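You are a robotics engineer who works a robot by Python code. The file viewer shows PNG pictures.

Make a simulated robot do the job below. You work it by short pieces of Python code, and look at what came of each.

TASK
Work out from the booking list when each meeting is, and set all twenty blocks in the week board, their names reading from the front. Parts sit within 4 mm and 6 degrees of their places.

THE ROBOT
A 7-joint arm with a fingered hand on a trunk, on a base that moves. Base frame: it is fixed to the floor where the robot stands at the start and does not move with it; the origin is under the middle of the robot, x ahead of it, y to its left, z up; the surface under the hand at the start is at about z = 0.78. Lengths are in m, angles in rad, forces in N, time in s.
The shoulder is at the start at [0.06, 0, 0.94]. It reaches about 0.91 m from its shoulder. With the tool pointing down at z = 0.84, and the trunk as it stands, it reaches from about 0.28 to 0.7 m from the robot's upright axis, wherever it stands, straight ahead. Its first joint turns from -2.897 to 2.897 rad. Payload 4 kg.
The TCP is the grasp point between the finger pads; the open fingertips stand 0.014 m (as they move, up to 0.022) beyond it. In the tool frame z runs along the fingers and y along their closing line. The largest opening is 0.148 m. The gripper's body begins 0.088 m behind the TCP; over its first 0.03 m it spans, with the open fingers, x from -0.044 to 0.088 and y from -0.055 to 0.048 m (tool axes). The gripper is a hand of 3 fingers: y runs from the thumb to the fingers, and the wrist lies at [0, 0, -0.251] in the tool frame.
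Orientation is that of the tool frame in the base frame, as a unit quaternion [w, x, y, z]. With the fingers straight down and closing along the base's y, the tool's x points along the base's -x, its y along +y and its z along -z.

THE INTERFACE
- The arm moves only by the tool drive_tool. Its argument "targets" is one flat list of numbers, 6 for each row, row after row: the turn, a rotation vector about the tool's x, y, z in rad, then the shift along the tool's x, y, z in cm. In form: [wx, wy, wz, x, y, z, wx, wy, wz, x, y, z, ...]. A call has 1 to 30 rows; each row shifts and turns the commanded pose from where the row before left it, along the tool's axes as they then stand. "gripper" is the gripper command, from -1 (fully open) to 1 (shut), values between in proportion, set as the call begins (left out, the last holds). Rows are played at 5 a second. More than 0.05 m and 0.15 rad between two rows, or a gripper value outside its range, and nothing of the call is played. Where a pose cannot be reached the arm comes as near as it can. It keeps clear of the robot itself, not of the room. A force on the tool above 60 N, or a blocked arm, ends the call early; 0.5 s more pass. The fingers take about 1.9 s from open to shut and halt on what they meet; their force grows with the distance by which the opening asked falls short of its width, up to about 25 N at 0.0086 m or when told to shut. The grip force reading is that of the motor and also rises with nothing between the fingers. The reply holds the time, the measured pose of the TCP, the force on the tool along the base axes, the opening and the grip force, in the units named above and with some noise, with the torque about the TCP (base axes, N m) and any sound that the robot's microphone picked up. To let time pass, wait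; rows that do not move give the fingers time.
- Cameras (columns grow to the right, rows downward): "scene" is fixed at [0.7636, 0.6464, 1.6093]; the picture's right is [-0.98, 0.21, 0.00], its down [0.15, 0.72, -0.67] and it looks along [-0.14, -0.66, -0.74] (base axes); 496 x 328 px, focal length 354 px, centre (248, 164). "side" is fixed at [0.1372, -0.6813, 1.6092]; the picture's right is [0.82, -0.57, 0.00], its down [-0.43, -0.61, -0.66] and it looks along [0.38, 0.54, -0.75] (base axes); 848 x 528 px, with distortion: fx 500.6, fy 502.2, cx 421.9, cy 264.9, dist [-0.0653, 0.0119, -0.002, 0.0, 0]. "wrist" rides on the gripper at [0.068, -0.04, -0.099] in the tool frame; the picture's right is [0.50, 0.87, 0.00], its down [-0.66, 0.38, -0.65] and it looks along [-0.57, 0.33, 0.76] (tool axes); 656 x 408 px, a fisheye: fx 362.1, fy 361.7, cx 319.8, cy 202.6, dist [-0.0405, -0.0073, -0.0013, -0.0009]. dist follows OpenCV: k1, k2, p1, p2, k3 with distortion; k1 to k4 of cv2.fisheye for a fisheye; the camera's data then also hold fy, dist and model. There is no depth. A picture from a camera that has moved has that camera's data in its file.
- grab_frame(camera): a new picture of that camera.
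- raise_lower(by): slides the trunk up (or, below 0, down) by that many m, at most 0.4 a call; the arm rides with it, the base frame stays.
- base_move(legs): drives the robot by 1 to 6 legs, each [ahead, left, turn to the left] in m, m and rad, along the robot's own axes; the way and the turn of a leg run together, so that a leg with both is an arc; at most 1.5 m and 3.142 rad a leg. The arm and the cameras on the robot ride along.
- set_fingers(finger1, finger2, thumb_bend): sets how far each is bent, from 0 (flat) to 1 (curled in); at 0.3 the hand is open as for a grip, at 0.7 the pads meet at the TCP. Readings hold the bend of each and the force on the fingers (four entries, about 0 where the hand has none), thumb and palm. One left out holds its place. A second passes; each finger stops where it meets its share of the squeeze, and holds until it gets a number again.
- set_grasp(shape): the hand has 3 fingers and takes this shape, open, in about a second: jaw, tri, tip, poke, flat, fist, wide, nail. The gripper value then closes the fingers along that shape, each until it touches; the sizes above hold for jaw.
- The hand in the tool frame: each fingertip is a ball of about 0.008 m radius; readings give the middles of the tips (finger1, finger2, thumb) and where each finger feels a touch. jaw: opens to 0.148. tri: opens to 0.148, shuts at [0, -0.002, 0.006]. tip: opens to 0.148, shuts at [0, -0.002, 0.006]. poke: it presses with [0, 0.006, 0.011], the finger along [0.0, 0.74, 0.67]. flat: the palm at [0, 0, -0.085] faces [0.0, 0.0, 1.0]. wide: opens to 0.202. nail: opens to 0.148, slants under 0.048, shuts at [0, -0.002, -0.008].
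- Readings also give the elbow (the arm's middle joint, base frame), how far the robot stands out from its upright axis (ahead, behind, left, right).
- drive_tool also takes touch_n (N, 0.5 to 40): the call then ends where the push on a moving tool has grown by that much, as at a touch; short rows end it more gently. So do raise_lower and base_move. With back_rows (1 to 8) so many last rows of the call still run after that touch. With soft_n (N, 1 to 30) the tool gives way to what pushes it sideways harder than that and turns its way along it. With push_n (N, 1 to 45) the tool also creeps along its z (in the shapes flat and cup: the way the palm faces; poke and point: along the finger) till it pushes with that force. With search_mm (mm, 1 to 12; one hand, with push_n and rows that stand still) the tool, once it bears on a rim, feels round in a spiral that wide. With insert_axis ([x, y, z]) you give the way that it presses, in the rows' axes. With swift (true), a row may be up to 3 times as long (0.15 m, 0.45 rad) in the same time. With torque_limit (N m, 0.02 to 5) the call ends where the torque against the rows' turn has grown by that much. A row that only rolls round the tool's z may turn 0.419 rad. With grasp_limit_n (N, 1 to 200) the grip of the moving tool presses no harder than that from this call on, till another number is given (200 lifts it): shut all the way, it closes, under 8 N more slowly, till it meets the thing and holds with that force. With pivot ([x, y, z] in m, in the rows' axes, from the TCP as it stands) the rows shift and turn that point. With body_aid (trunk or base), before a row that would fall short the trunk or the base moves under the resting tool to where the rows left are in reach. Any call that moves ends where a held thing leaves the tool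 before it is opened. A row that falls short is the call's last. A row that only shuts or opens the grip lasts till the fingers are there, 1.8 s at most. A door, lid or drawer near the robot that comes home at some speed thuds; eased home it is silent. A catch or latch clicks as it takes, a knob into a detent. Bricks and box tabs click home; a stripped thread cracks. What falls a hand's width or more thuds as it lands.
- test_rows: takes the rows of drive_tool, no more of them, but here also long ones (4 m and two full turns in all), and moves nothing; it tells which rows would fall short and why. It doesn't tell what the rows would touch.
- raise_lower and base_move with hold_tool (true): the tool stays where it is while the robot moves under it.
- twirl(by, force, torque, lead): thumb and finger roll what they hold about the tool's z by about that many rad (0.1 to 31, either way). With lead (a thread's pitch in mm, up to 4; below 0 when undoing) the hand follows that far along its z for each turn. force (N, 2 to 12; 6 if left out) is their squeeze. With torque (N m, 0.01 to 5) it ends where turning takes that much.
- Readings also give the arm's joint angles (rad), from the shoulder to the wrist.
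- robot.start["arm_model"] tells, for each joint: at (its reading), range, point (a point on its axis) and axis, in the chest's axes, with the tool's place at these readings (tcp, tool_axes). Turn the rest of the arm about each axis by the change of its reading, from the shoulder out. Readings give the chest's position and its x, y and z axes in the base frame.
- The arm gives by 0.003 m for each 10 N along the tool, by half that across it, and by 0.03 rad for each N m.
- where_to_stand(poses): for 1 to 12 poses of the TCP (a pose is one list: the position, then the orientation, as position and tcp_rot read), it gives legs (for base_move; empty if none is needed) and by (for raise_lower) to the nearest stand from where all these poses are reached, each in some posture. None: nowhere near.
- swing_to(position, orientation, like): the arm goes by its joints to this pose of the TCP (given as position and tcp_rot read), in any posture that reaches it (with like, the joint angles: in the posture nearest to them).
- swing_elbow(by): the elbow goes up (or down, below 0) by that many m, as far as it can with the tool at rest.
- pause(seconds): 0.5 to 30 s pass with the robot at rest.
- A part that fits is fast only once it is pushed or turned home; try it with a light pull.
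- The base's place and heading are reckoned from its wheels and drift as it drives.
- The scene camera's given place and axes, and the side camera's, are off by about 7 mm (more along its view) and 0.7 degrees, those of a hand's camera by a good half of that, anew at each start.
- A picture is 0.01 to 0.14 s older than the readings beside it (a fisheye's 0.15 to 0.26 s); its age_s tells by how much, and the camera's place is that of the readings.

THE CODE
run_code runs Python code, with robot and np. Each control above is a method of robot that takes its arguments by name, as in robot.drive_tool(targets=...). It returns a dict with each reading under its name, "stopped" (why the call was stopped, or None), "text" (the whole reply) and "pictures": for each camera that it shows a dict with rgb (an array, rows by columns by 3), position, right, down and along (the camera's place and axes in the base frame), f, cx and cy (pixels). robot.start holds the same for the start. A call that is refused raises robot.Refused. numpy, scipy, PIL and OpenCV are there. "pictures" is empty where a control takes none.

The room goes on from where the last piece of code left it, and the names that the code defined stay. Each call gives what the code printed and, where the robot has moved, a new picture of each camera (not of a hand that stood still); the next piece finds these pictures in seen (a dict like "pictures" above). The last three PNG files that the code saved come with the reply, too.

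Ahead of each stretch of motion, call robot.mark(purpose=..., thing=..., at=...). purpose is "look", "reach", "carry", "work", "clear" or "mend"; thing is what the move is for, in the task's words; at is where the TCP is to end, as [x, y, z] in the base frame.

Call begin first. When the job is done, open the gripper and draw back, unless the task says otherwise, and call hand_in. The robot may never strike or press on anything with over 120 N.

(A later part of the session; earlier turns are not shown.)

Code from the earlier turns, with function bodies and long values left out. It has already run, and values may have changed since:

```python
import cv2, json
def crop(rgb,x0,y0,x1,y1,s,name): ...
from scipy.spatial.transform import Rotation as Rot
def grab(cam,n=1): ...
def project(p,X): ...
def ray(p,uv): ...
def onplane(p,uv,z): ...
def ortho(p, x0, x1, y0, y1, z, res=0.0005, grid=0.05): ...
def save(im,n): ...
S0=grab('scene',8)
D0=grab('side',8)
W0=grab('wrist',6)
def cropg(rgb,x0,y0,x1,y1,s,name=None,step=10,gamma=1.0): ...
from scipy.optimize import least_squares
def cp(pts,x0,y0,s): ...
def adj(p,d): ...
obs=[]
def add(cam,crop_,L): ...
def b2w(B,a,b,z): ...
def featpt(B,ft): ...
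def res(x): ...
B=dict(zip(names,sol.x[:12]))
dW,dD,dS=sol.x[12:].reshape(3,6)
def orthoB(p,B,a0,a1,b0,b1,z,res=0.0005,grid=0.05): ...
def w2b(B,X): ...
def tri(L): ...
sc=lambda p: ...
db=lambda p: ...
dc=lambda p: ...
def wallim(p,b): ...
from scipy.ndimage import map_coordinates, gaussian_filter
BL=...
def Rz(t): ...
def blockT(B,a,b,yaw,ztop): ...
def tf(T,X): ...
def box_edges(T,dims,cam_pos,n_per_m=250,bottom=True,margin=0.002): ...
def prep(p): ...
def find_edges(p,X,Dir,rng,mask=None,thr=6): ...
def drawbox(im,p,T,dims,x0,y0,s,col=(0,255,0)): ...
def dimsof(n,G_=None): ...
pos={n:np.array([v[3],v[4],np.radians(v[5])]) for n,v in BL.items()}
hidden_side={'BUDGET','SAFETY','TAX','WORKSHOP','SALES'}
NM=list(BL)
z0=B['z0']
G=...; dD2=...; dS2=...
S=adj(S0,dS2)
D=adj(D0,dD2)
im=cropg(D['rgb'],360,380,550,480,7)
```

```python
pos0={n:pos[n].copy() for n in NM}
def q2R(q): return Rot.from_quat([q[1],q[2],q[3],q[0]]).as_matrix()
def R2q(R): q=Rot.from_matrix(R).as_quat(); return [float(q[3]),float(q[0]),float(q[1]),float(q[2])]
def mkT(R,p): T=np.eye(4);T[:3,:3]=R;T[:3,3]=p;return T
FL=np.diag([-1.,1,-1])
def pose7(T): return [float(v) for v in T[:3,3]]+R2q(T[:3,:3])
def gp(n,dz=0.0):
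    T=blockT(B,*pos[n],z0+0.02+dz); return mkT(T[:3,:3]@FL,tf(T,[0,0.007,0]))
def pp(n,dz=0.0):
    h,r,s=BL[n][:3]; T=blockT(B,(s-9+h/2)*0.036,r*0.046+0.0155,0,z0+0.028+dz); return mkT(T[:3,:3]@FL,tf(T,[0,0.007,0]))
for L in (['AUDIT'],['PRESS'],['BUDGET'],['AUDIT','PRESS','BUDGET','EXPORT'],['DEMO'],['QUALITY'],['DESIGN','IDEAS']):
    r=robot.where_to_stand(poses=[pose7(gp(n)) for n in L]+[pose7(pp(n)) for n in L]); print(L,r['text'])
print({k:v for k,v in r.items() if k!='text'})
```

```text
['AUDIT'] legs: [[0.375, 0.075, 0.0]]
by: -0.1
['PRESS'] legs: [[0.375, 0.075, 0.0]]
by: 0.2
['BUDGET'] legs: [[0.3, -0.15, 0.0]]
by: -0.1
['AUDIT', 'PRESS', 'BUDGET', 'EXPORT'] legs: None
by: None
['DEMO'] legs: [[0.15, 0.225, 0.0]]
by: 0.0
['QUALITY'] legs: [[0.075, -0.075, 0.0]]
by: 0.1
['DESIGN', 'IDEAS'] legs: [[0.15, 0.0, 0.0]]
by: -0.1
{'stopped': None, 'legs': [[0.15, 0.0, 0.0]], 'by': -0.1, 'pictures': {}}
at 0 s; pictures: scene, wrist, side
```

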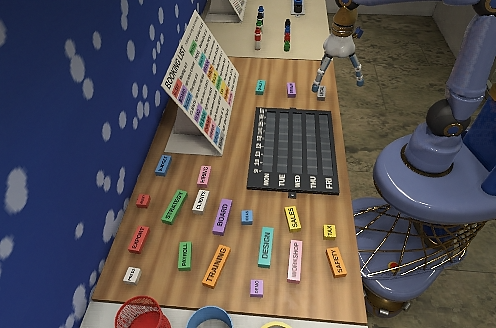

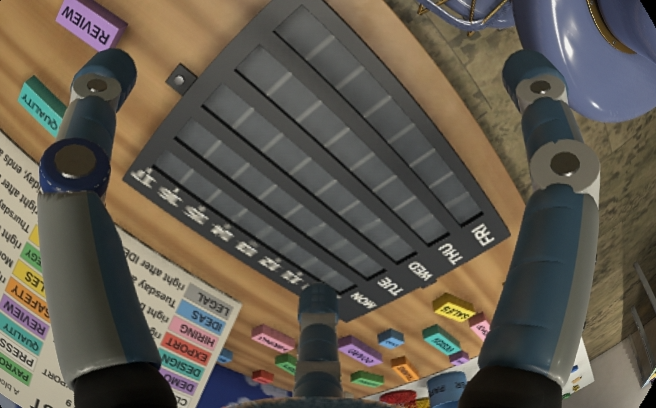

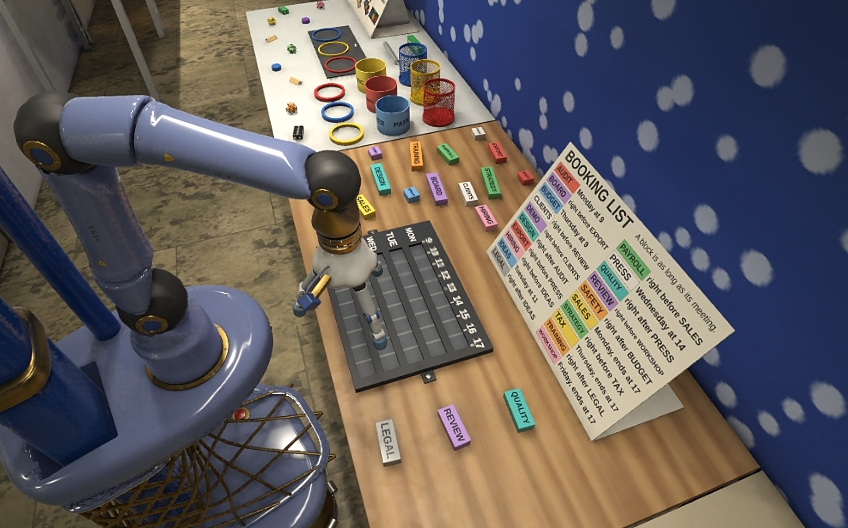

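```python
def rows_between(Ts):
    out=[]
    for A,Bq in zip(Ts[:-1],Ts[1:]):
        out+=list(Rot.from_matrix(A[:3,:3].T@Bq[:3,:3]).as_rotvec())+list(100*A[:3,:3].T@(Bq[:3,3]-A[:3,3]))
    return [float(v) for v in out]
last=robot.start
def curT(r=None):
    r=r or last; return mkT(q2R(r['tcp_rot']),r['position'])
for n in ['LEGAL','QUALITY','SALES','DESIGN','IDEAS','WORKSHOP','BOARD','DEMO']:
    T=gp(n); r=robot.test_rows(targets=rows_between([curT(),gp(n,0.05),T])); print(n,np.hypot(*T[:2,3]).round(3),r['text'])
print(r.keys())
AM=robot.start['arm_model']
def fk(q,full=False):
    R=np.eye(3);t=np.zeros(3);pts=[];axs=[]
    for i in range(7):
        ax=np.array(AM['axis'][i]);ax/=np.linalg.norm(ax);pt=np.array(AM['point'][i])
        pts.append(R@pt+t);axs.append(R@ax)
        Ri=Rot.from_rotvec(ax*(q[i]-AM['at'][i])).as_matrix()
        t=t+R@(pt-Ri@pt);R=R@Ri
    T=mkT(R@np.array(AM['tool_axes']).T,R@np.array(AM['tcp'])+t)
    return (T,np.array(pts),np.array(axs)) if full else T
for q4 in [0.035,0.1,0.2,0.3,0.4,0.5,0.6,0.8,1.0]:
    T,pts,_=fk([0,1.0,0,q4,0,0,0],True); print(q4,np.linalg.norm(pts[5]-pts[1]).round(4))
```

```text
LEGAL 0.479 every row is in reach
fingertips at the last pose, as now bent (base frame): [[0.352, -0.334, 0.793], [0.298, -0.465, 0.793], [0.211, -0.352, 0.793]]
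QUALITY 0.689 every row is in reach
fingertips at the last pose, as now bent (base frame): [[0.568, -0.416, 0.793], [0.519, -0.549, 0.793], [0.428, -0.439, 0.793]]
SALES 0.574 every row is in reach
fingertips at the last pose, as now bent (base frame): [[0.602, 0.21, 0.793], [0.591, 0.068, 0.793], [0.474, 0.148, 0.793]]
DESIGN 0.679 every row is in reach
fingertips at the last pose, as now bent (base frame): [[0.708, 0.261, 0.793], [0.662, 0.127, 0.793], [0.569, 0.235, 0.793]]
IDEAS 0.686 every row is in reach
fingertips at the last pose, as now bent (base frame): [[0.732, 0.171, 0.793], [0.701, 0.032, 0.793], [0.596, 0.128, 0.793]]
WORKSHOP 0.64 every row is in reach
fingertips at the last pose, as now bent (base frame): [[0.648, 0.312, 0.793], [0.598, 0.18, 0.793], [0.508, 0.29, 0.793]]
BOARD 0.747 would fall short: row 1, 2 (row 1: the arm is stretched; short by 0.054 m and 0.192 rad; no clear posture reaches the last pose from here; it does with the base 0.1 m ahead and 0.0 to the left; it does with the tool turned by [0.209, -0.489, 0.0] rad about the base axes; with body_aid the robot looks for a place from which the rows are in reach)
fingertips at the last pose, as now bent (base frame): [[0.806, 0.142, 0.793], [0.752, 0.011, 0.793], [0.665, 0.123, 0.793]]
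DEMO 0.76 would fall short: row 1, 2 (row 1: the arm is stretched; short by 0.075 m and 0.192 rad; no clear posture reaches the last pose from here; it does with the base 0.071 m ahead and 0.071 to the left and the trunk moved by 0.15; it does with the tool turned by [0.262, -0.454, 0.0] rad about the base axes; with body_aid the robot looks for a place from which the rows are in reach)
fingertips at the last pose, as now bent (base frame): [[0.751, 0.368, 0.793], [0.715, 0.231, 0.793], [0.614, 0.33, 0.793]]
dict_keys(['stopped', 'text', 'would fall short', 'fingertips at the last pose, as now bent (base frame)', 'pictures'])
0.035 0.6612
0.1 0.6628
0.2 0.664
0.3 0.6635
0.4 0.6613
0.5 0.6575
0.6 0.6521
0.8 0.6363
1.0 0.6142
at 0 s; pictures: scene, wrist, side
```

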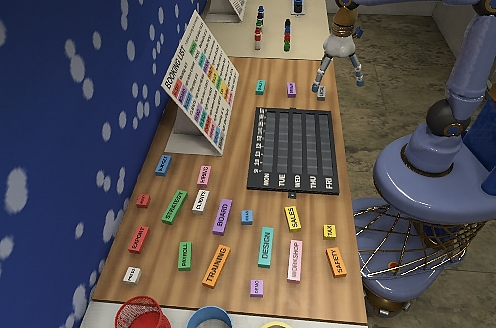

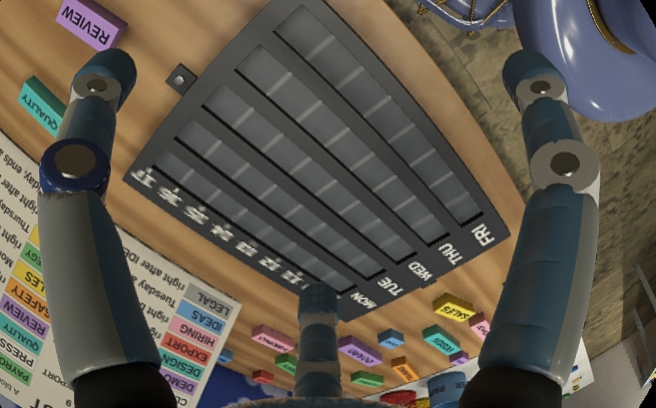

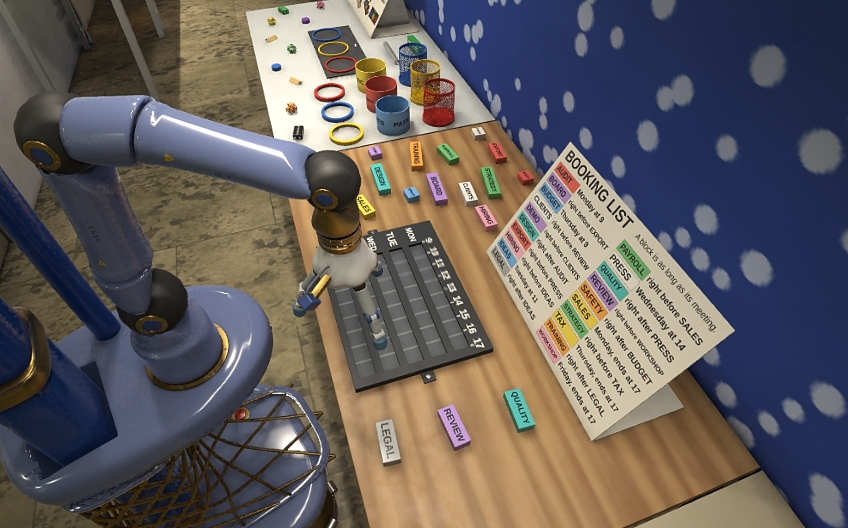

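```python
from scipy.spatial.transform import Slerp
LOG=[]
Tcmd=curT(robot.start)
def bez(P,t):
    P=[np.asarray(p,float) for p in P]; t=np.asarray(t)[:,None]
    while len(P)>1: P=[(1-t)*a+t*b for a,b in zip(P[:-1],P[1:])]
    return P[0]
def path(T0,T1,ctrl=(),step=0.044,rstep=0.135,rot_span=(0,1),nmin=2):
    t=np.linspace(0,1,400); C=bez([T0[:3,3],*ctrl,T1[:3,3]],t)
    s=np.r_[0,np.cumsum(np.linalg.norm(np.diff(C,axis=0),axis=1))]+1e-9*t
    sl=Slerp([0,1],Rot.from_matrix([T0[:3,:3],T1[:3,:3]]))
    for n in range(nmin,61):
        tt=np.linspace(0,1,1001); ramp=min(0.5,2.5/n)
        v=np.minimum(1,np.minimum(tt,1-tt)/ramp); v=0.12+0.88*np.sin(v*np.pi/2)**2
        u=np.r_[0,np.cumsum((v[1:]+v[:-1])/2)]; u=np.interp(np.linspace(0,1,n+1),tt,u/u[-1])
        Pn=np.stack([np.interp(u*s[-1],s,C[:,k]) for k in range(3)],1)
        w=np.clip((u-rot_span[0])/(rot_span[1]-rot_span[0]),0,1); Rn=sl(w)
        if np.linalg.norm(np.diff(Pn,axis=0),axis=1).max()<=step and (Rn[:-1].inv()*Rn[1:]).magnitude().max()<=rstep: break
    return [mkT(R,p) for R,p in zip(Rn.as_matrix(),Pn)]
def brief(r):
    return 't=%.1f pos=%s F=%s w=%.4f gf=%.1f bend=%s ff=%s stop=%s'%(r['time'],r['position'],r['ft_force'],r['grip_width'],r['finger_force'],r['bend'],r['finger forces'],r['stopped'])
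def run(Ts,verbose=True,**kw):
    global last,Tcmd
    r=robot.drive_tool(targets=rows_between(Ts),**kw); last=r; LOG.append({k:v for k,v in r.items() if k!='pictures'})
    Tcmd=Ts[-1] if r['stopped'] is None else curT(r)
    M=curT(r); e=M[:3,3]-Ts[-1][:3,3]; er=Rot.from_matrix(M[:3,:3]@Ts[-1][:3,:3].T).as_rotvec()
    if verbose: print(brief(r),'err mm',(e*1000).round(1),'deg',np.degrees(er).round(2))
    return r
def mark(p,thing,T): robot.mark(purpose=p,thing=thing,at=[round(float(v),4) for v in (T[:3,3] if np.ndim(T)==2 else T)])
T1=mkT(Tcmd[:3,:3],b2w(B,0.36,0.295,0.945))
Ts=path(Tcmd,T1,step=0.03)
print(len(Ts),robot.test_rows(targets=rows_between(Ts))['text'])
mark('look','the room under the table, on the way to the blocks',T1)
r=run(Ts); print(r['text'])
W1=grab('wrist',6); R1=r
cropg(W1['rgb'],0,0,656,408,2,'a.png',40,0.55)
```

```text
9 every row is in reach
fingertips at the last pose, as now bent (base frame): [[0.135, -0.257, 0.939], [0.277, -0.257, 0.939], [0.206, -0.38, 0.939]]
t=2.1 pos=[0.2062, -0.2969, 0.9447] F=[-0.1, 0.4, 0.4] w=0.1482 gf=0.1 bend=[0.3, 0.3, 0.3] ff=[0.1, 0.0, 0.0, 0.1, 0.0, 0.0] stop=None err mm [-0.3  1.2 -0.3] deg [0. 0. 0.]
time: 2.1
position: [0.2062, -0.2969, 0.9447]
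tcp_rot: [0.0, 0.0, 1.0, 0.0]
ft_force: [-0.1, 0.4, 0.4]
ft_torque: [0.01, 0.01, -0.01]
grip_width: 0.1482
finger_force: 0.1
shape: jaw
bend: [0.3, 0.3, 0.3]
finger forces: [0.1, 0.0, 0.0, 0.1, 0.0, 0.0]
fingertips: [[0.0707, 0.0403, 0.0065], [-0.0711, 0.04, 0.006], [-0.0007, -0.0822, 0.0062]]
joint angles: [0.478, -0.068, -0.607, 1.997, -0.042, 1.201, -2.641]
elbow: [0.0552, -0.0221, 1.2782]
joints allow a turn about the tool's z of: [5.585, -0.349]
trunk travel left (down, up): [-0.375, 0.215]
robot x, y, heading: [0.0001, -0.0023, 0.006]
stands out: [0.289, 0.285, 0.321, 0.389]
chest position: [-0.0003, 0.0001, 0.9399]
chest axes: [[1.0, 0.0, 0.0], [0.0, 1.0, 0.0], [0.0, 0.0, 1.0]]
at 2 s; pictures: scene, wrist, side, a.png
```

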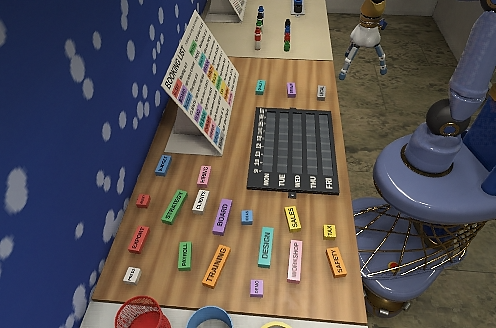

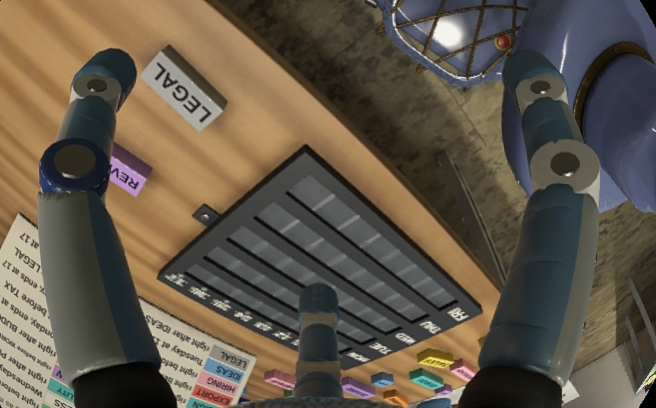

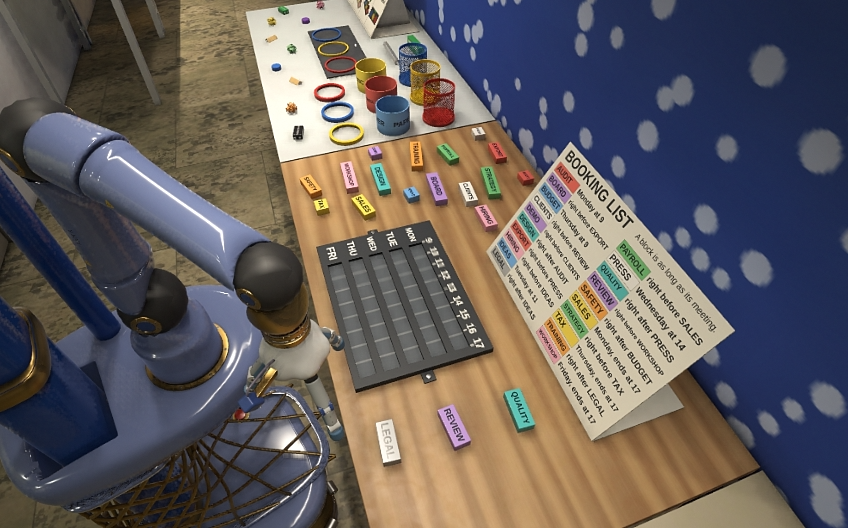

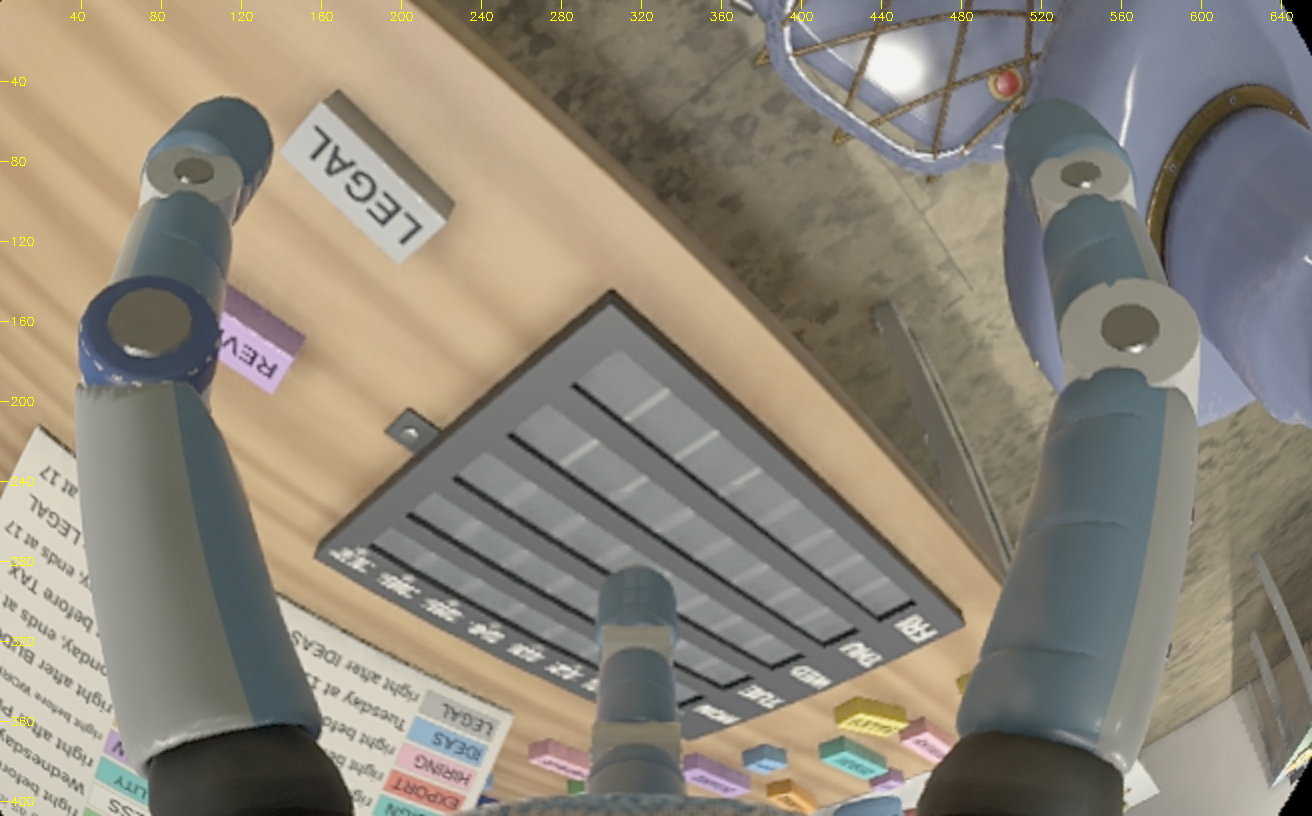

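```python
W1c=adj(W1,dW); S1=grab('scene',8); D1=grab('side',8)
cropg(W1['rgb'],400,120,540,310,7,'a.png',10,0.5)
for px in [(437,155),(444,151),(441,165)]:
    print(w2b(B,onplane(W1c,px,0.0)).round(3))
# top-down view of robot at several heights, wrist and side and scene
S1c=adj(S1,dS2); D1c=adj(D1,dD2)
X,e=tri([(W1c,(503,42)),(D1c,db((722,1062))),(S1c,sc((1180,800)))]); print('estop',X.round(3),e)
ims=[ortho(p,-0.4,0.45,-0.45,0.45,0.26,0.0015,0.1) for p in (S1c,D1c,W1c)]
save((255*(np.hstack(ims)/255)**0.6).astype(np.uint8),'b.png')
ims=[ortho(p,-0.4,0.45,-0.45,0.45,0.75,0.0015,0.1) for p in (S1c,D1c,W1c)]
save((255*(np.hstack(ims)/255)**0.6).astype(np.uint8),'c.png')
```

```text
[[-0.362  0.191  0.   ]]
[[-0.365  0.221  0.   ]]
[[-0.41  0.18  0.  ]]
estop [0.07  0.123 0.262] [array([-0.5,  0.6]), array([0.5, 0.4]), array([0.8, 0. ])]
at 2 s; pictures: a.png, b.png, c.png
```

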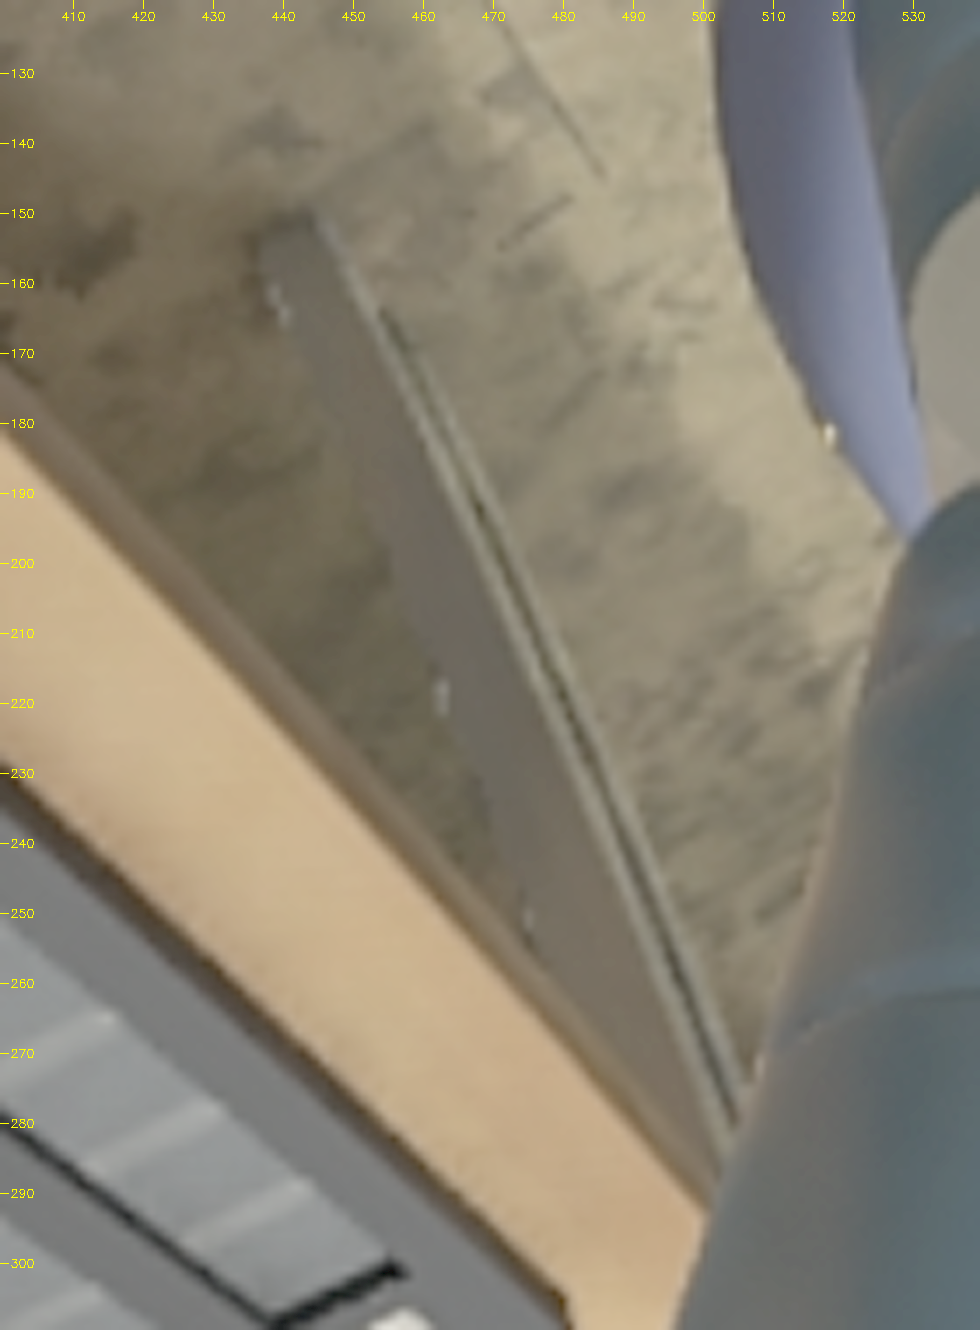

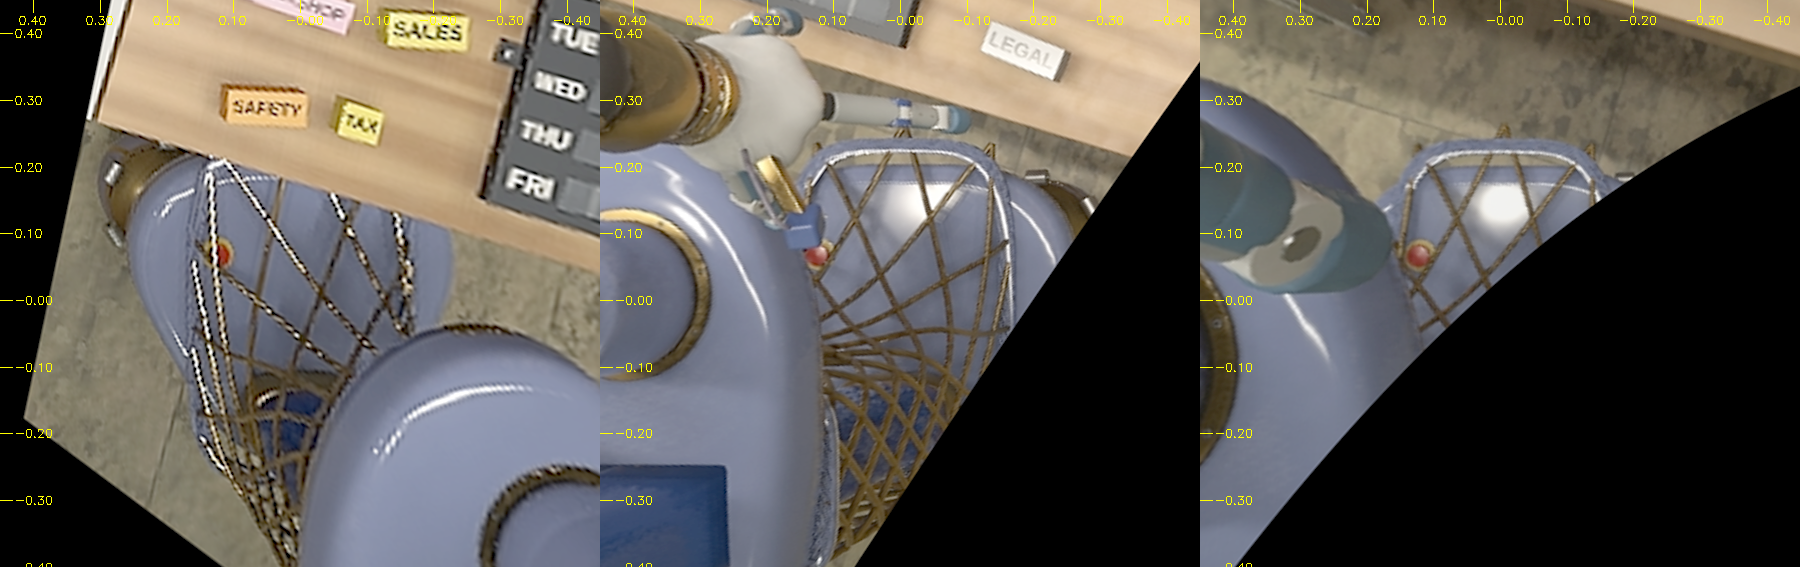

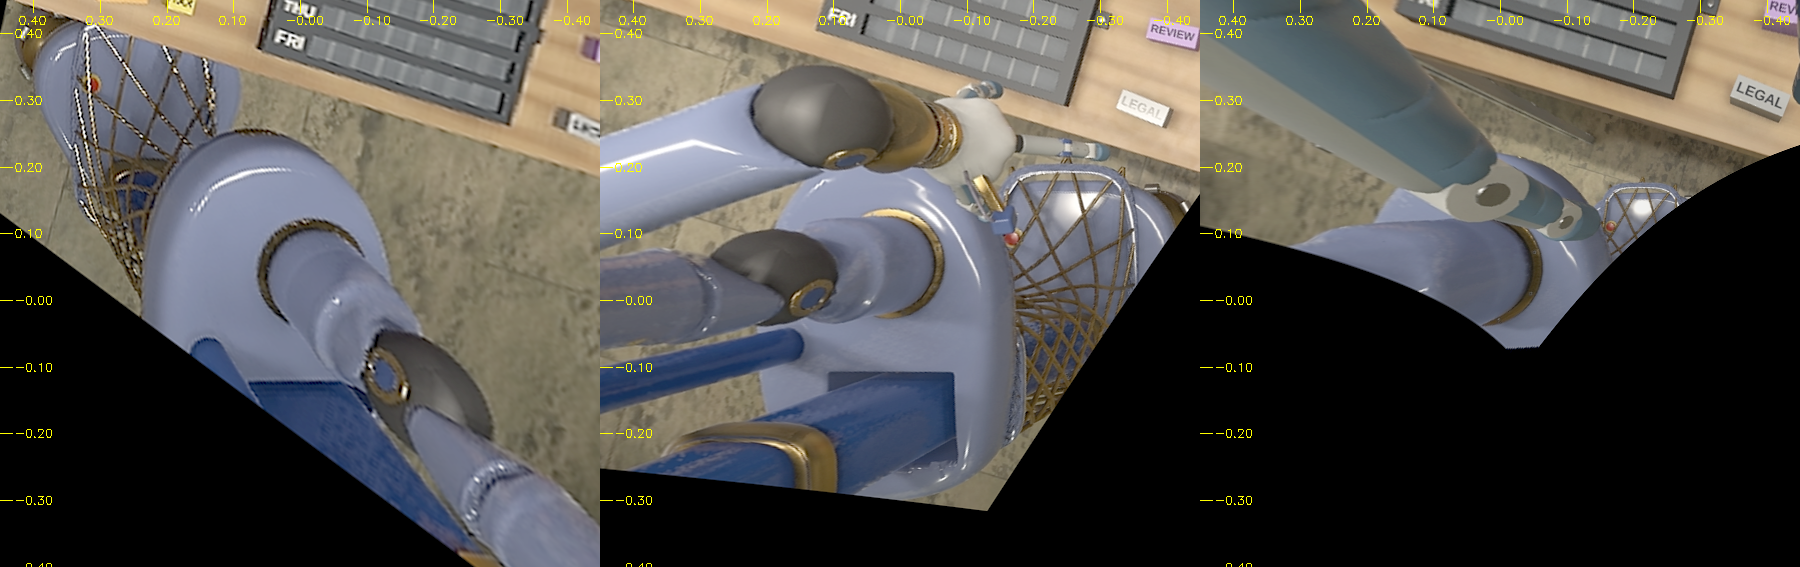

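```python
def fmask(p,r,rad=0.0125):
    """mask of the fingers in a wrist picture"""
    T=curT(r); m=np.zeros(p['rgb'].shape[:2],np.uint8)
    for tip in r['fingertips']:
        tip=np.array(tip); 
        k=np.argmin([np.linalg.norm(tip[:2]-d*max(np.dot(tip[:2],d),0))+1e-6*i for i,d in enumerate(FD)])
        base=np.r_[FD[k]*0.043,-0.085]
        for t in np.linspace(0,1,25):
            c=tip*(1-t)+base*t; c[:2]+=FD[k]*0.006*np.sin(np.pi*t)*0.5
            X=tf(T,c); uv=project(p,X); d=np.linalg.norm(X-p['position'])
            cv2.circle(m,(int(uv[0]),int(uv[1])),int(362*(rad+0.002*np.sin(np.pi*t))/d*1.05)+2,1,-1)
    m[385:]=1
    yy,xx=np.mgrid[:m.shape[0],:m.shape[1]]; m[np.hypot(xx-320,yy-203)>360]=1
    return m>0
FD=np.array([[0.866,0.5],[-0.866,0.5],[0,-1]])
def occluded(X,cam,boxes,grow=0.0015):
    o=np.zeros(len(X),bool)
    for T,dm in boxes:
        c=(cam-T[:3,3])@T[:3,:3]; P=(X-T[:3,3])@T[:3,:3]; d=P-c; d[np.abs(d)<1e-9]=1e-9
        lo=np.array([-dm[0]/2,-dm[1]/2,-dm[2]])-grow; hi=np.array([dm[0]/2,dm[1]/2,0])+grow
        t1=(lo-c)/d; t2=(hi-c)/d; tn=np.minimum(t1,t2).max(1); tx=np.maximum(t1,t2).min(1)
        o|=(tn<tx)&(tn<1)&(tx>0)
    return o
# board points as linear functions of the dims: order of BD
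BD=['L','p','w','a0','a1','b0','b1','dep','thk','hr']
def lin(**k): return np.array([k.get(n,0.) for n in BD])
def board_samples(B,cam,ds=0.006):
    """A,Bb,Z (n x len(BD)) coefficients, direction (0=a,1=b), polarity (+1: bright toward +normal axis, 2: ridge)"""
    dv=np.array([B[n] for n in BD]); c=w2b(B,cam); out=[]
    def seg(A0,A1,B0,B1,Z,d,pol,m=0.003):
        ln=abs((A1-A0)@dv)+abs((B1-B0)@dv); n=max(3,int(ln/ds))
        for t in np.linspace(m/ln,1-m/ln,n): out.append((A0+(A1-A0)*t,B0+(B1-B0)*t,Z,d,pol))
    O=lin(); top=lin(); flo=lin(dep=-1); bot=lin(thk=-1)
    aL,aR,bF,bN=lin(a0=-1),lin(L=1,a1=1),lin(b0=-1),lin(p=4,w=1,b1=1)
    for Bv,sg in((bF,-1),(bN,1)):
        seg(aL,aR,Bv,Bv,bot if (c[1]-Bv@dv)*sg>0 else top,0,sg)
    for Av,sg in((aL,-1),(aR,1)):
        z=bot if (c[0]-Av@dv)*sg>0 else top
        seg(Av,Av,bF,lin(p=2,w=-0.1),z,1,sg); seg(Av,Av,lin(p=2,w=1.1),bN,z,1,sg)
    for i in range(5):
        f,n_=lin(p=i),lin(p=i,w=1)
        for Bv,sg in((f,1),(n_,-1)):
            s=(c[1]-Bv@dv)*sg/(c[2]-B['zt'])
            if s>0.12:
                seg(O,lin(L=1),Bv,Bv,top,0,-sg); seg(O,lin(L=1),Bv,Bv,flo,0,sg)
            elif s<-0.03: seg(O,lin(L=1),Bv,Bv,top,0,sg)
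        for Av,sg in((O,1),(lin(L=1),-1)):
            s=(c[0]-Av@dv)*sg/(c[2]-B['zt'])
            if s>0.12: seg(Av,Av,f,n_,top,1,-sg,0.005); seg(Av,Av,f,n_,flo,1,sg,0.005)
            elif s<-0.03: seg(Av,Av,f,n_,top,1,sg,0.005)
        for h in range(1,8):
            Av=lin(L=0.5,hr=h-4); seg(Av,Av,f,n_,flo,1,2,0.008)
    return [np.array(v) for v in zip(*out)]
def board_pts(B,A,Bb,Z):
    dv=np.array([B[n] for n in BD]); return b2w(B,A@dv,Bb@dv,B['zt']+Z@dv)
def find_board(p,B,rng,mask=None,boxes=(),maxd=9,thr=3.0):
    A,Bb,Z,d,pol=board_samples(B,p['position']); X=board_pts(B,A,Bb,Z)
    ea=b2w(B,1,0,0)-b2w(B,0,0,0); eb=b2w(B,0,1,0)-b2w(B,0,0,0)
    Dir=np.where(d[:,None]==0,ea,eb); Nr=np.where(d[:,None]==0,eb,ea)
    g=prep(p).mean(2); h,w=g.shape; uv=project(p,X)
    ok=(uv[:,0]>5)&(uv[:,0]<w-6)&(uv[:,1]>5)&(uv[:,1]<h-6)&((X-p['position'])@p['along']>0.02)&(np.linalg.norm(X-p['position'],axis=1)<maxd)
    if mask is not None: ok&=~mask[np.clip(uv[:,1].round().astype(int),0,h-1),np.clip(uv[:,0].round().astype(int),0,w-1)]
    ok&=~occluded(X,p['position'],boxes,0.003)
    A,Bb,Z,d,pol,X,Dir,Nr,uv=[v[ok] for v in(A,Bb,Z,d,pol,X,Dir,Nr,uv)]
    t=project(p,X+Dir*0.0005)-uv; t/=np.linalg.norm(t,axis=1,keepdims=True); n=np.c_[-t[:,1],t[:,0]]
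    n*=np.sign(((project(p,X+Nr*0.0005)-uv)*n).sum(1))[:,None]
    pad=5; ss=np.arange(-rng-pad,rng+pad+.01,0.25); prof=0
    for k in(-2,-1,0,1,2):
        q=uv[:,None]+ss[None,:,None]*n[:,None]+k*0.7*t[:,None]; prof=prof+map_coordinates(g,[q[...,1],q[...,0]],order=1,mode='nearest')/5
    P=pad*4; c=prof[:,P:-P]; s=ss[P:-P]; sh=lambda k: prof[:,P+k:prof.shape[1]-P+k]
    resp=(sh(3)-sh(-3))*np.sign(pol)[:,None]
    wpx=np.abs(((project(p,X+Nr*0.003)-uv)*n).sum(1))
    for i in np.where(pol==2)[0]:
        k=int(np.clip(wpx[i]*0.5+1.2,1.5,4)*4); m=max(1,int(wpx[i]))
        pr=prof[i]; resp[i]=(pr[P-m:len(pr)-P-m]+pr[P+m:len(pr)-P+m])/2-(pr[P-k:len(pr)-P-k]+pr[P+k:len(pr)-P+k])/2
    j=(resp*np.exp(-0.5*(s/(1.0*rng))**2)).argmax(1); i=np.arange(len(j)); pk=resp[i,j]
    wgt=np.maximum(resp-0.7*pk[:,None],0)*(np.abs(s[None]-s[j][:,None])<=1.5); off=(wgt*s).sum(1)/(wgt.sum(1)+1e-9)
    ok=(pk>thr)&(j>0)&(j<len(s)-1)
    return dict(A=A[ok],B=Bb[ok],Z=Z[ok],q=(uv+off[:,None]*n)[ok],n=n[ok],w=np.clip(pk[ok]/12,0.3,1),pol=pol[ok])
B.update(dep=0.005,thk=0.011,hr=0.036)
VIEWS=[dict(p=W0,r=robot.start,blocks=['REVIEW','QUALITY','SALES','IDEAS','BOARD','HIRING','DESIGN']),dict(p=W1,r=R1,blocks=['LEGAL','REVIEW','SALES','IDEAS','DESIGN']),
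       dict(p=D1,cam='d',blocks=[n for n in NM if n!='BUDGET']),dict(p=S1,cam='s',blocks=NM)]
CAL=dict(w=dW.copy(),d=dD2.copy(),s=dS2.copy())
for v in VIEWS: prep(v['p'])
def bundle(VIEWS,rngs=(2.5,1.5,1.5),z0prior=(0.78,0.004)):
    global B,G,z0
    bk=['x','y','th','zt']+BD
    for rng in rngs:
        E=[];EB=[]
        for vi,v in enumerate(VIEWS):
            c=v.get('cam','w'); p=adj(v['p'],CAL[c]); m=fmask(p,v['r']) if c=='w' else None; k_=1.5 if c=='w' else 1
            bx={n:(blockT(B,*pos[n],z0+G['H']),dimsof(n)) for n in NM}
            if v.get('board',True): EB.append((vi,find_board(p,B,rng*k_,m,list(bx.values())+v.get('occ',[]))))
            for n in v['blocks']:
                T,dm=bx[n]; U,Dd,K=box_edges(T,dm,p['position'],250 if c=='w' else 120); X=tf(T,U*dm)
                q,nn,ok=find_edges(p,X,Dd@T[:3,:3].T,rng*k_,m); ok&=~occluded(X,p['position'],[b for k,b in bx.items() if k!=n])
                E.append((vi,NM.index(n),U[ok],q[ok],nn[ok]))
        nb=len(bk)
        def unpack(x):
            Bx=dict(B); Bx.update(zip(bk,x[:nb])); Gx=dict(gap=x[nb],W=x[nb+1],H=x[nb+2]); C={'w':x[nb+3:nb+9],'d':x[nb+9:nb+15],'s':x[nb+15:nb+21]}
            return Bx,Gx,C,x[nb+21:].reshape(-1,3)
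        def f(x):
            Bx,Gx,C,PP=unpack(x); z=Bx['zt']-Bx['thk']; ps=[adj(v['p'],C[v.get('cam','w')]) for v in VIEWS]; r=[]
            for vi,e in EB: r.append(((project(ps[vi],board_pts(Bx,e['A'],e['B'],e['Z']))-e['q'])*e['n']).sum(1)*e['w']/0.4)
            for vi,k,U,q,nn in E: r.append(((project(ps[vi],tf(blockT(Bx,*PP[k],z+Gx['H']),U*dimsof(NM[k],Gx)))-q)*nn).sum(1)/0.5)
            sw=np.r_[[0.0025]*3,[0.004]*3]; sf=np.r_[[0.005]*3,[0.008]*3]
            r.append(3*np.r_[C['w']/sw,C['d']/sf,C['s']/sf,(z-z0prior[0])/z0prior[1]])
            return np.concatenate(r)
        x=np.r_[[B[k] for k in bk],G['gap'],G['W'],G['H'],CAL['w'],CAL['d'],CAL['s'],np.concatenate([pos[n] for n in NM])]
        for it in range(4):
            r0=f(x); J=np.stack([(f(x+1e-6*e)-r0)/1e-6 for e in np.eye(len(x))],1); w=1/(1+(r0/1.5)**2); w[-19:]=1
            Hh=J.T@(J*w[:,None])+1e-3*np.eye(len(x)); x=x-np.linalg.solve(Hh,J.T@(w*r0))
        B,G,C,PP=unpack(x); CAL.update(C); z0=B['zt']-B['thk']
        for k,n in enumerate(NM): pos[n]=PP[k].copy()
        print('rng',rng,'n',len(r0),'med px',np.median(abs(r0)).round(2)*0.4)
    sd=np.sqrt(np.diag(np.linalg.inv(Hh)))*3
    print({k:(round(B[k],4),round(s,4)) for k,s in zip(bk,sd)},'z0',round(z0,4)); print({k:round(v,4) for k,v in G.items()}); print({k:v.round(4) for k,v in CAL.items()},sd[nb+3:nb+9].round(4))
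np.set_printoptions(legacy='1.25',suppress=True)
bundle(VIEWS)
def showfit(v,name,x0=0,y0=0,x1=656,y1=408,s=2,boxes=(),Bx=None,gamma=0.6):
    Bx=Bx or B; c=v.get('cam','w'); p=adj(v['p'],CAL[c]); im=cropg(p['rgb'],x0,y0,x1,y1,s,None,40,gamma)
    A,Bb,Z,d,pol=board_samples(Bx,p['position']); X=board_pts(Bx,A,Bb,Z); X=X[((X-p['position'])@p['along']>0.02)&~occluded(X,p['position'],boxes,0)]
    for u,w in project(p,X): cv2.circle(im,(int(round((u-x0+0.5)*s-0.5)),int(round((w-y0+0.5)*s-0.5))),1,(255,60,60),-1)
    for T,dm in boxes:
        if (T[:3,3]-p['position'])@p['along']>0.03: drawbox(im,p,T,dm,x0,y0,s)
    if c=='w':
        m=cv2.resize(fmask(p,v['r'])[y0:y1,x0:x1].astype(np.uint8),None,fx=s,fy=s,interpolation=cv2.INTER_NEAREST)
        cs,_=cv2.findContours(m,cv2.RETR_LIST,cv2.CHAIN_APPROX_NONE); cv2.drawContours(im,cs,-1,(255,255,0),1)
        for tip in v['r']['fingertips']:
            X=tf(curT(v['r']),tip); u,w=project(p,X); cv2.circle(im,(int((u-x0+0.5)*s),int((w-y0+0.5)*s)),int(s*362*0.008/np.linalg.norm(X-p['position'])),(255,0,255),1)
    save(im,name)
allb=lambda:[(blockT(B,*pos[n],z0+G['H']),dimsof(n)) for n in NM]
showfit(VIEWS[0],'a.png',boxes=allb()); showfit(VIEWS[1],'b.png',boxes=allb())
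```

```text
rng 2.5 n 6200 med px 0.128
rng 1.5 n 6191 med px 0.124
rng 1.5 n 6190 med px 0.124
{'x': (0.5948, 0.0021), 'y': (-0.0391, 0.0021), 'th': (-0.2958, 0.001), 'zt': (0.7915, 0.0019), 'L': (0.2907, 0.0004), 'p': (0.0463, 0.0001), 'w': (0.0313, 0.0001), 'a0': (0.0632, 0.0004), 'a1': (0.0189, 0.0003), 'b0': (0.0416, 0.0003), 'b1': (0.0139, 0.0002), 'dep': (0.0064, 0.0001), 'thk': (0.0139, 0.0003), 'hr': (0.0362, 0.0001)} z0 0.7776
{'gap': 0.0004, 'W': 0.0298, 'H': 0.0181}
{'w': array([ 0.0004, -0.0008, -0.0017,  0.0011, -0.0021, -0.0007]), 'd': array([-0.0012,  0.0028, -0.0033, -0.0009,  0.0071,  0.0067]), 's': array([-0.009 ,  0.0049, -0.0046, -0.0003, -0.0078,  0.0045])} [0.0021 0.002  0.002  0.0008 0.0012 0.0009]
at 2 s; pictures: a.png, b.png
```

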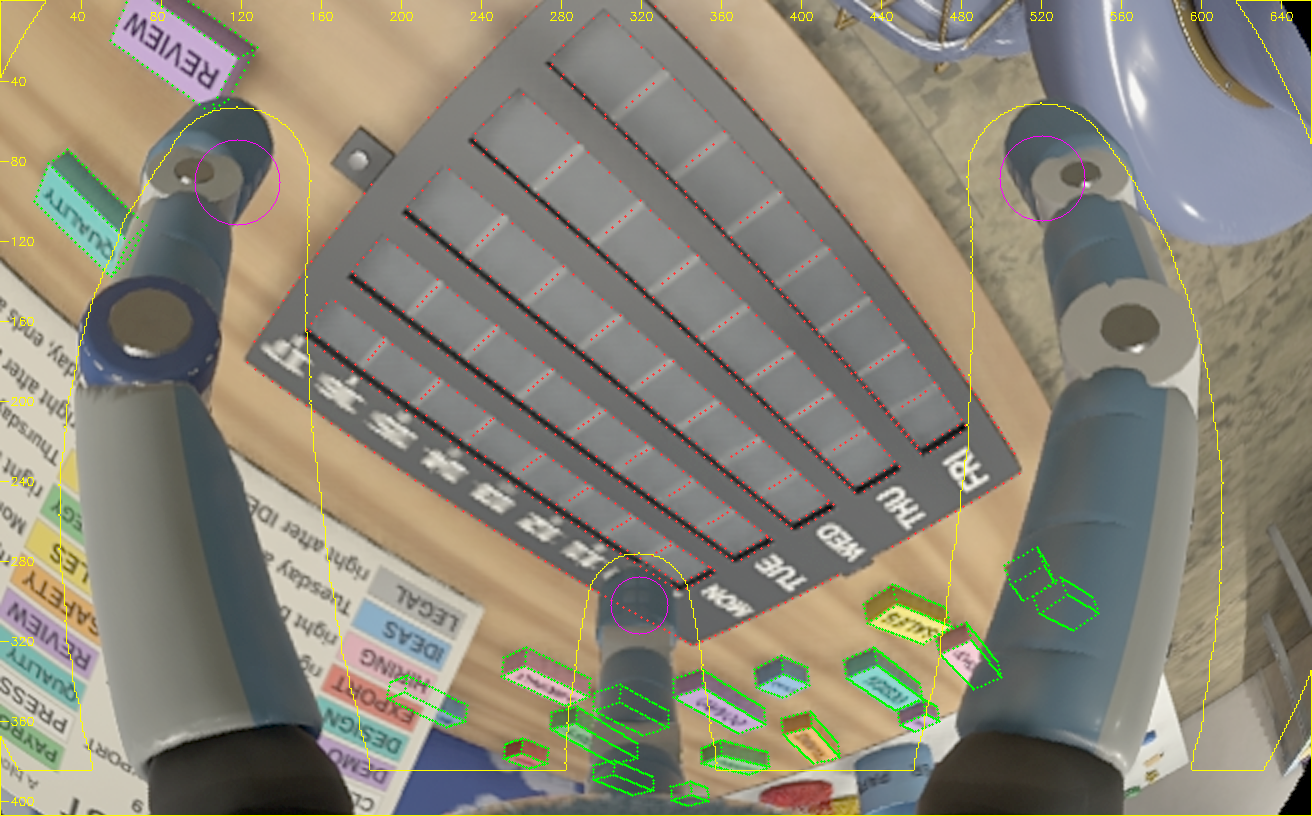

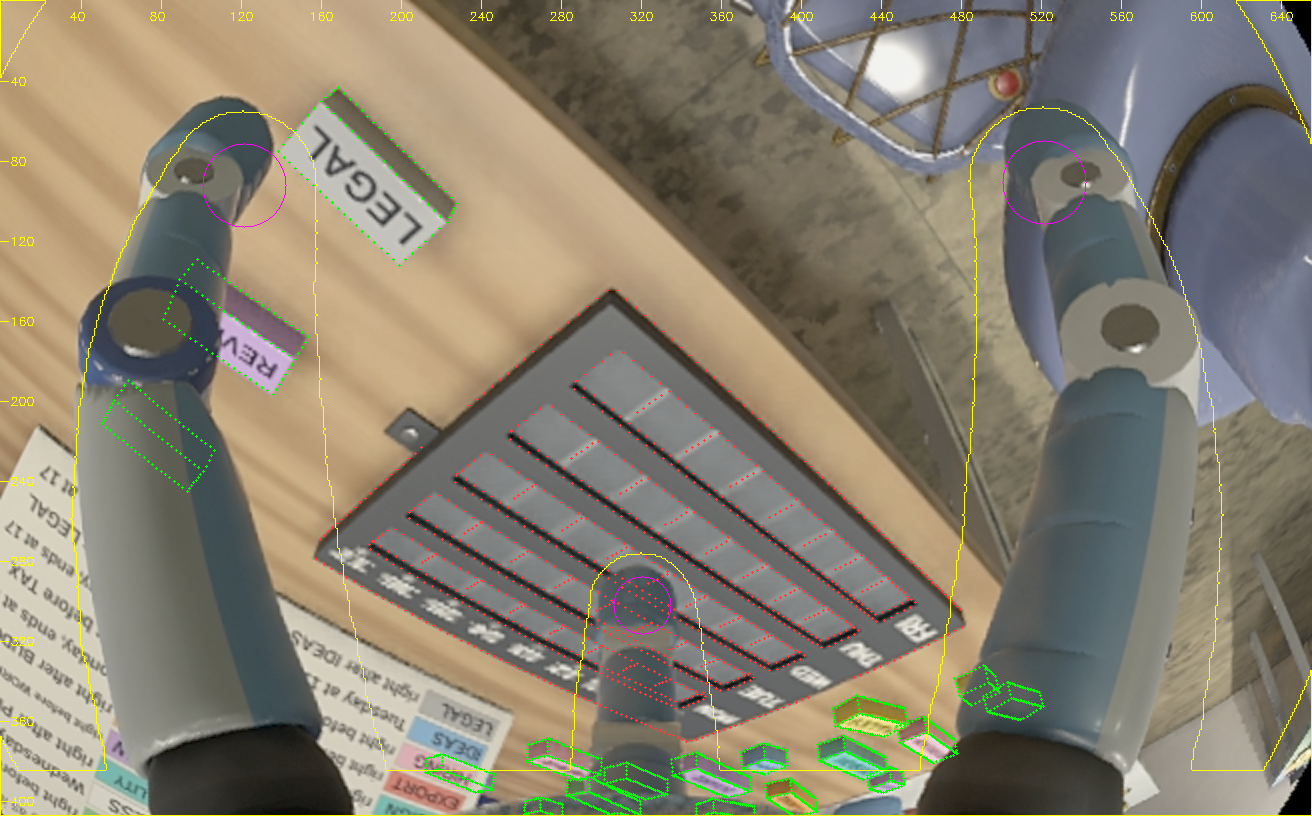

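```python
rs=[robot.grab_frame(camera='wrist') for i in range(10)]
print(rs[0].keys()); print(rs[0]['text'])
print(np.array([r['pictures']['wrist']['position'] for r in rs]))
print(np.array([r['pictures']['wrist']['along'] for r in rs])[:4])
cropg(D1['rgb'],240,330,360,450,9,'a.png',10,0.7)
cropg(S1['rgb'],325,10,405,90,12,'b.png',10,0.7)
```

```text
dict_keys(['stopped', 'text', 'taken', 'pictures'])
taken
[[ 0.1378 -0.3384  1.0451]
 [ 0.1378 -0.3384  1.0451]
 [ 0.1378 -0.3384  1.0451]
 [ 0.1378 -0.3384  1.0451]
 [ 0.1378 -0.3384  1.0451]
 [ 0.1378 -0.3384  1.0451]
 [ 0.1378 -0.3384  1.0451]
 [ 0.1378 -0.3384  1.0451]
 [ 0.1378 -0.3384  1.0451]
 [ 0.1378 -0.3384  1.0451]]
[[ 0.567   0.3284 -0.7554]
 [ 0.567   0.3284 -0.7554]
 [ 0.567   0.3284 -0.7554]
 [ 0.567   0.3284 -0.7554]]
at 2 s; pictures: a.png, b.png
```

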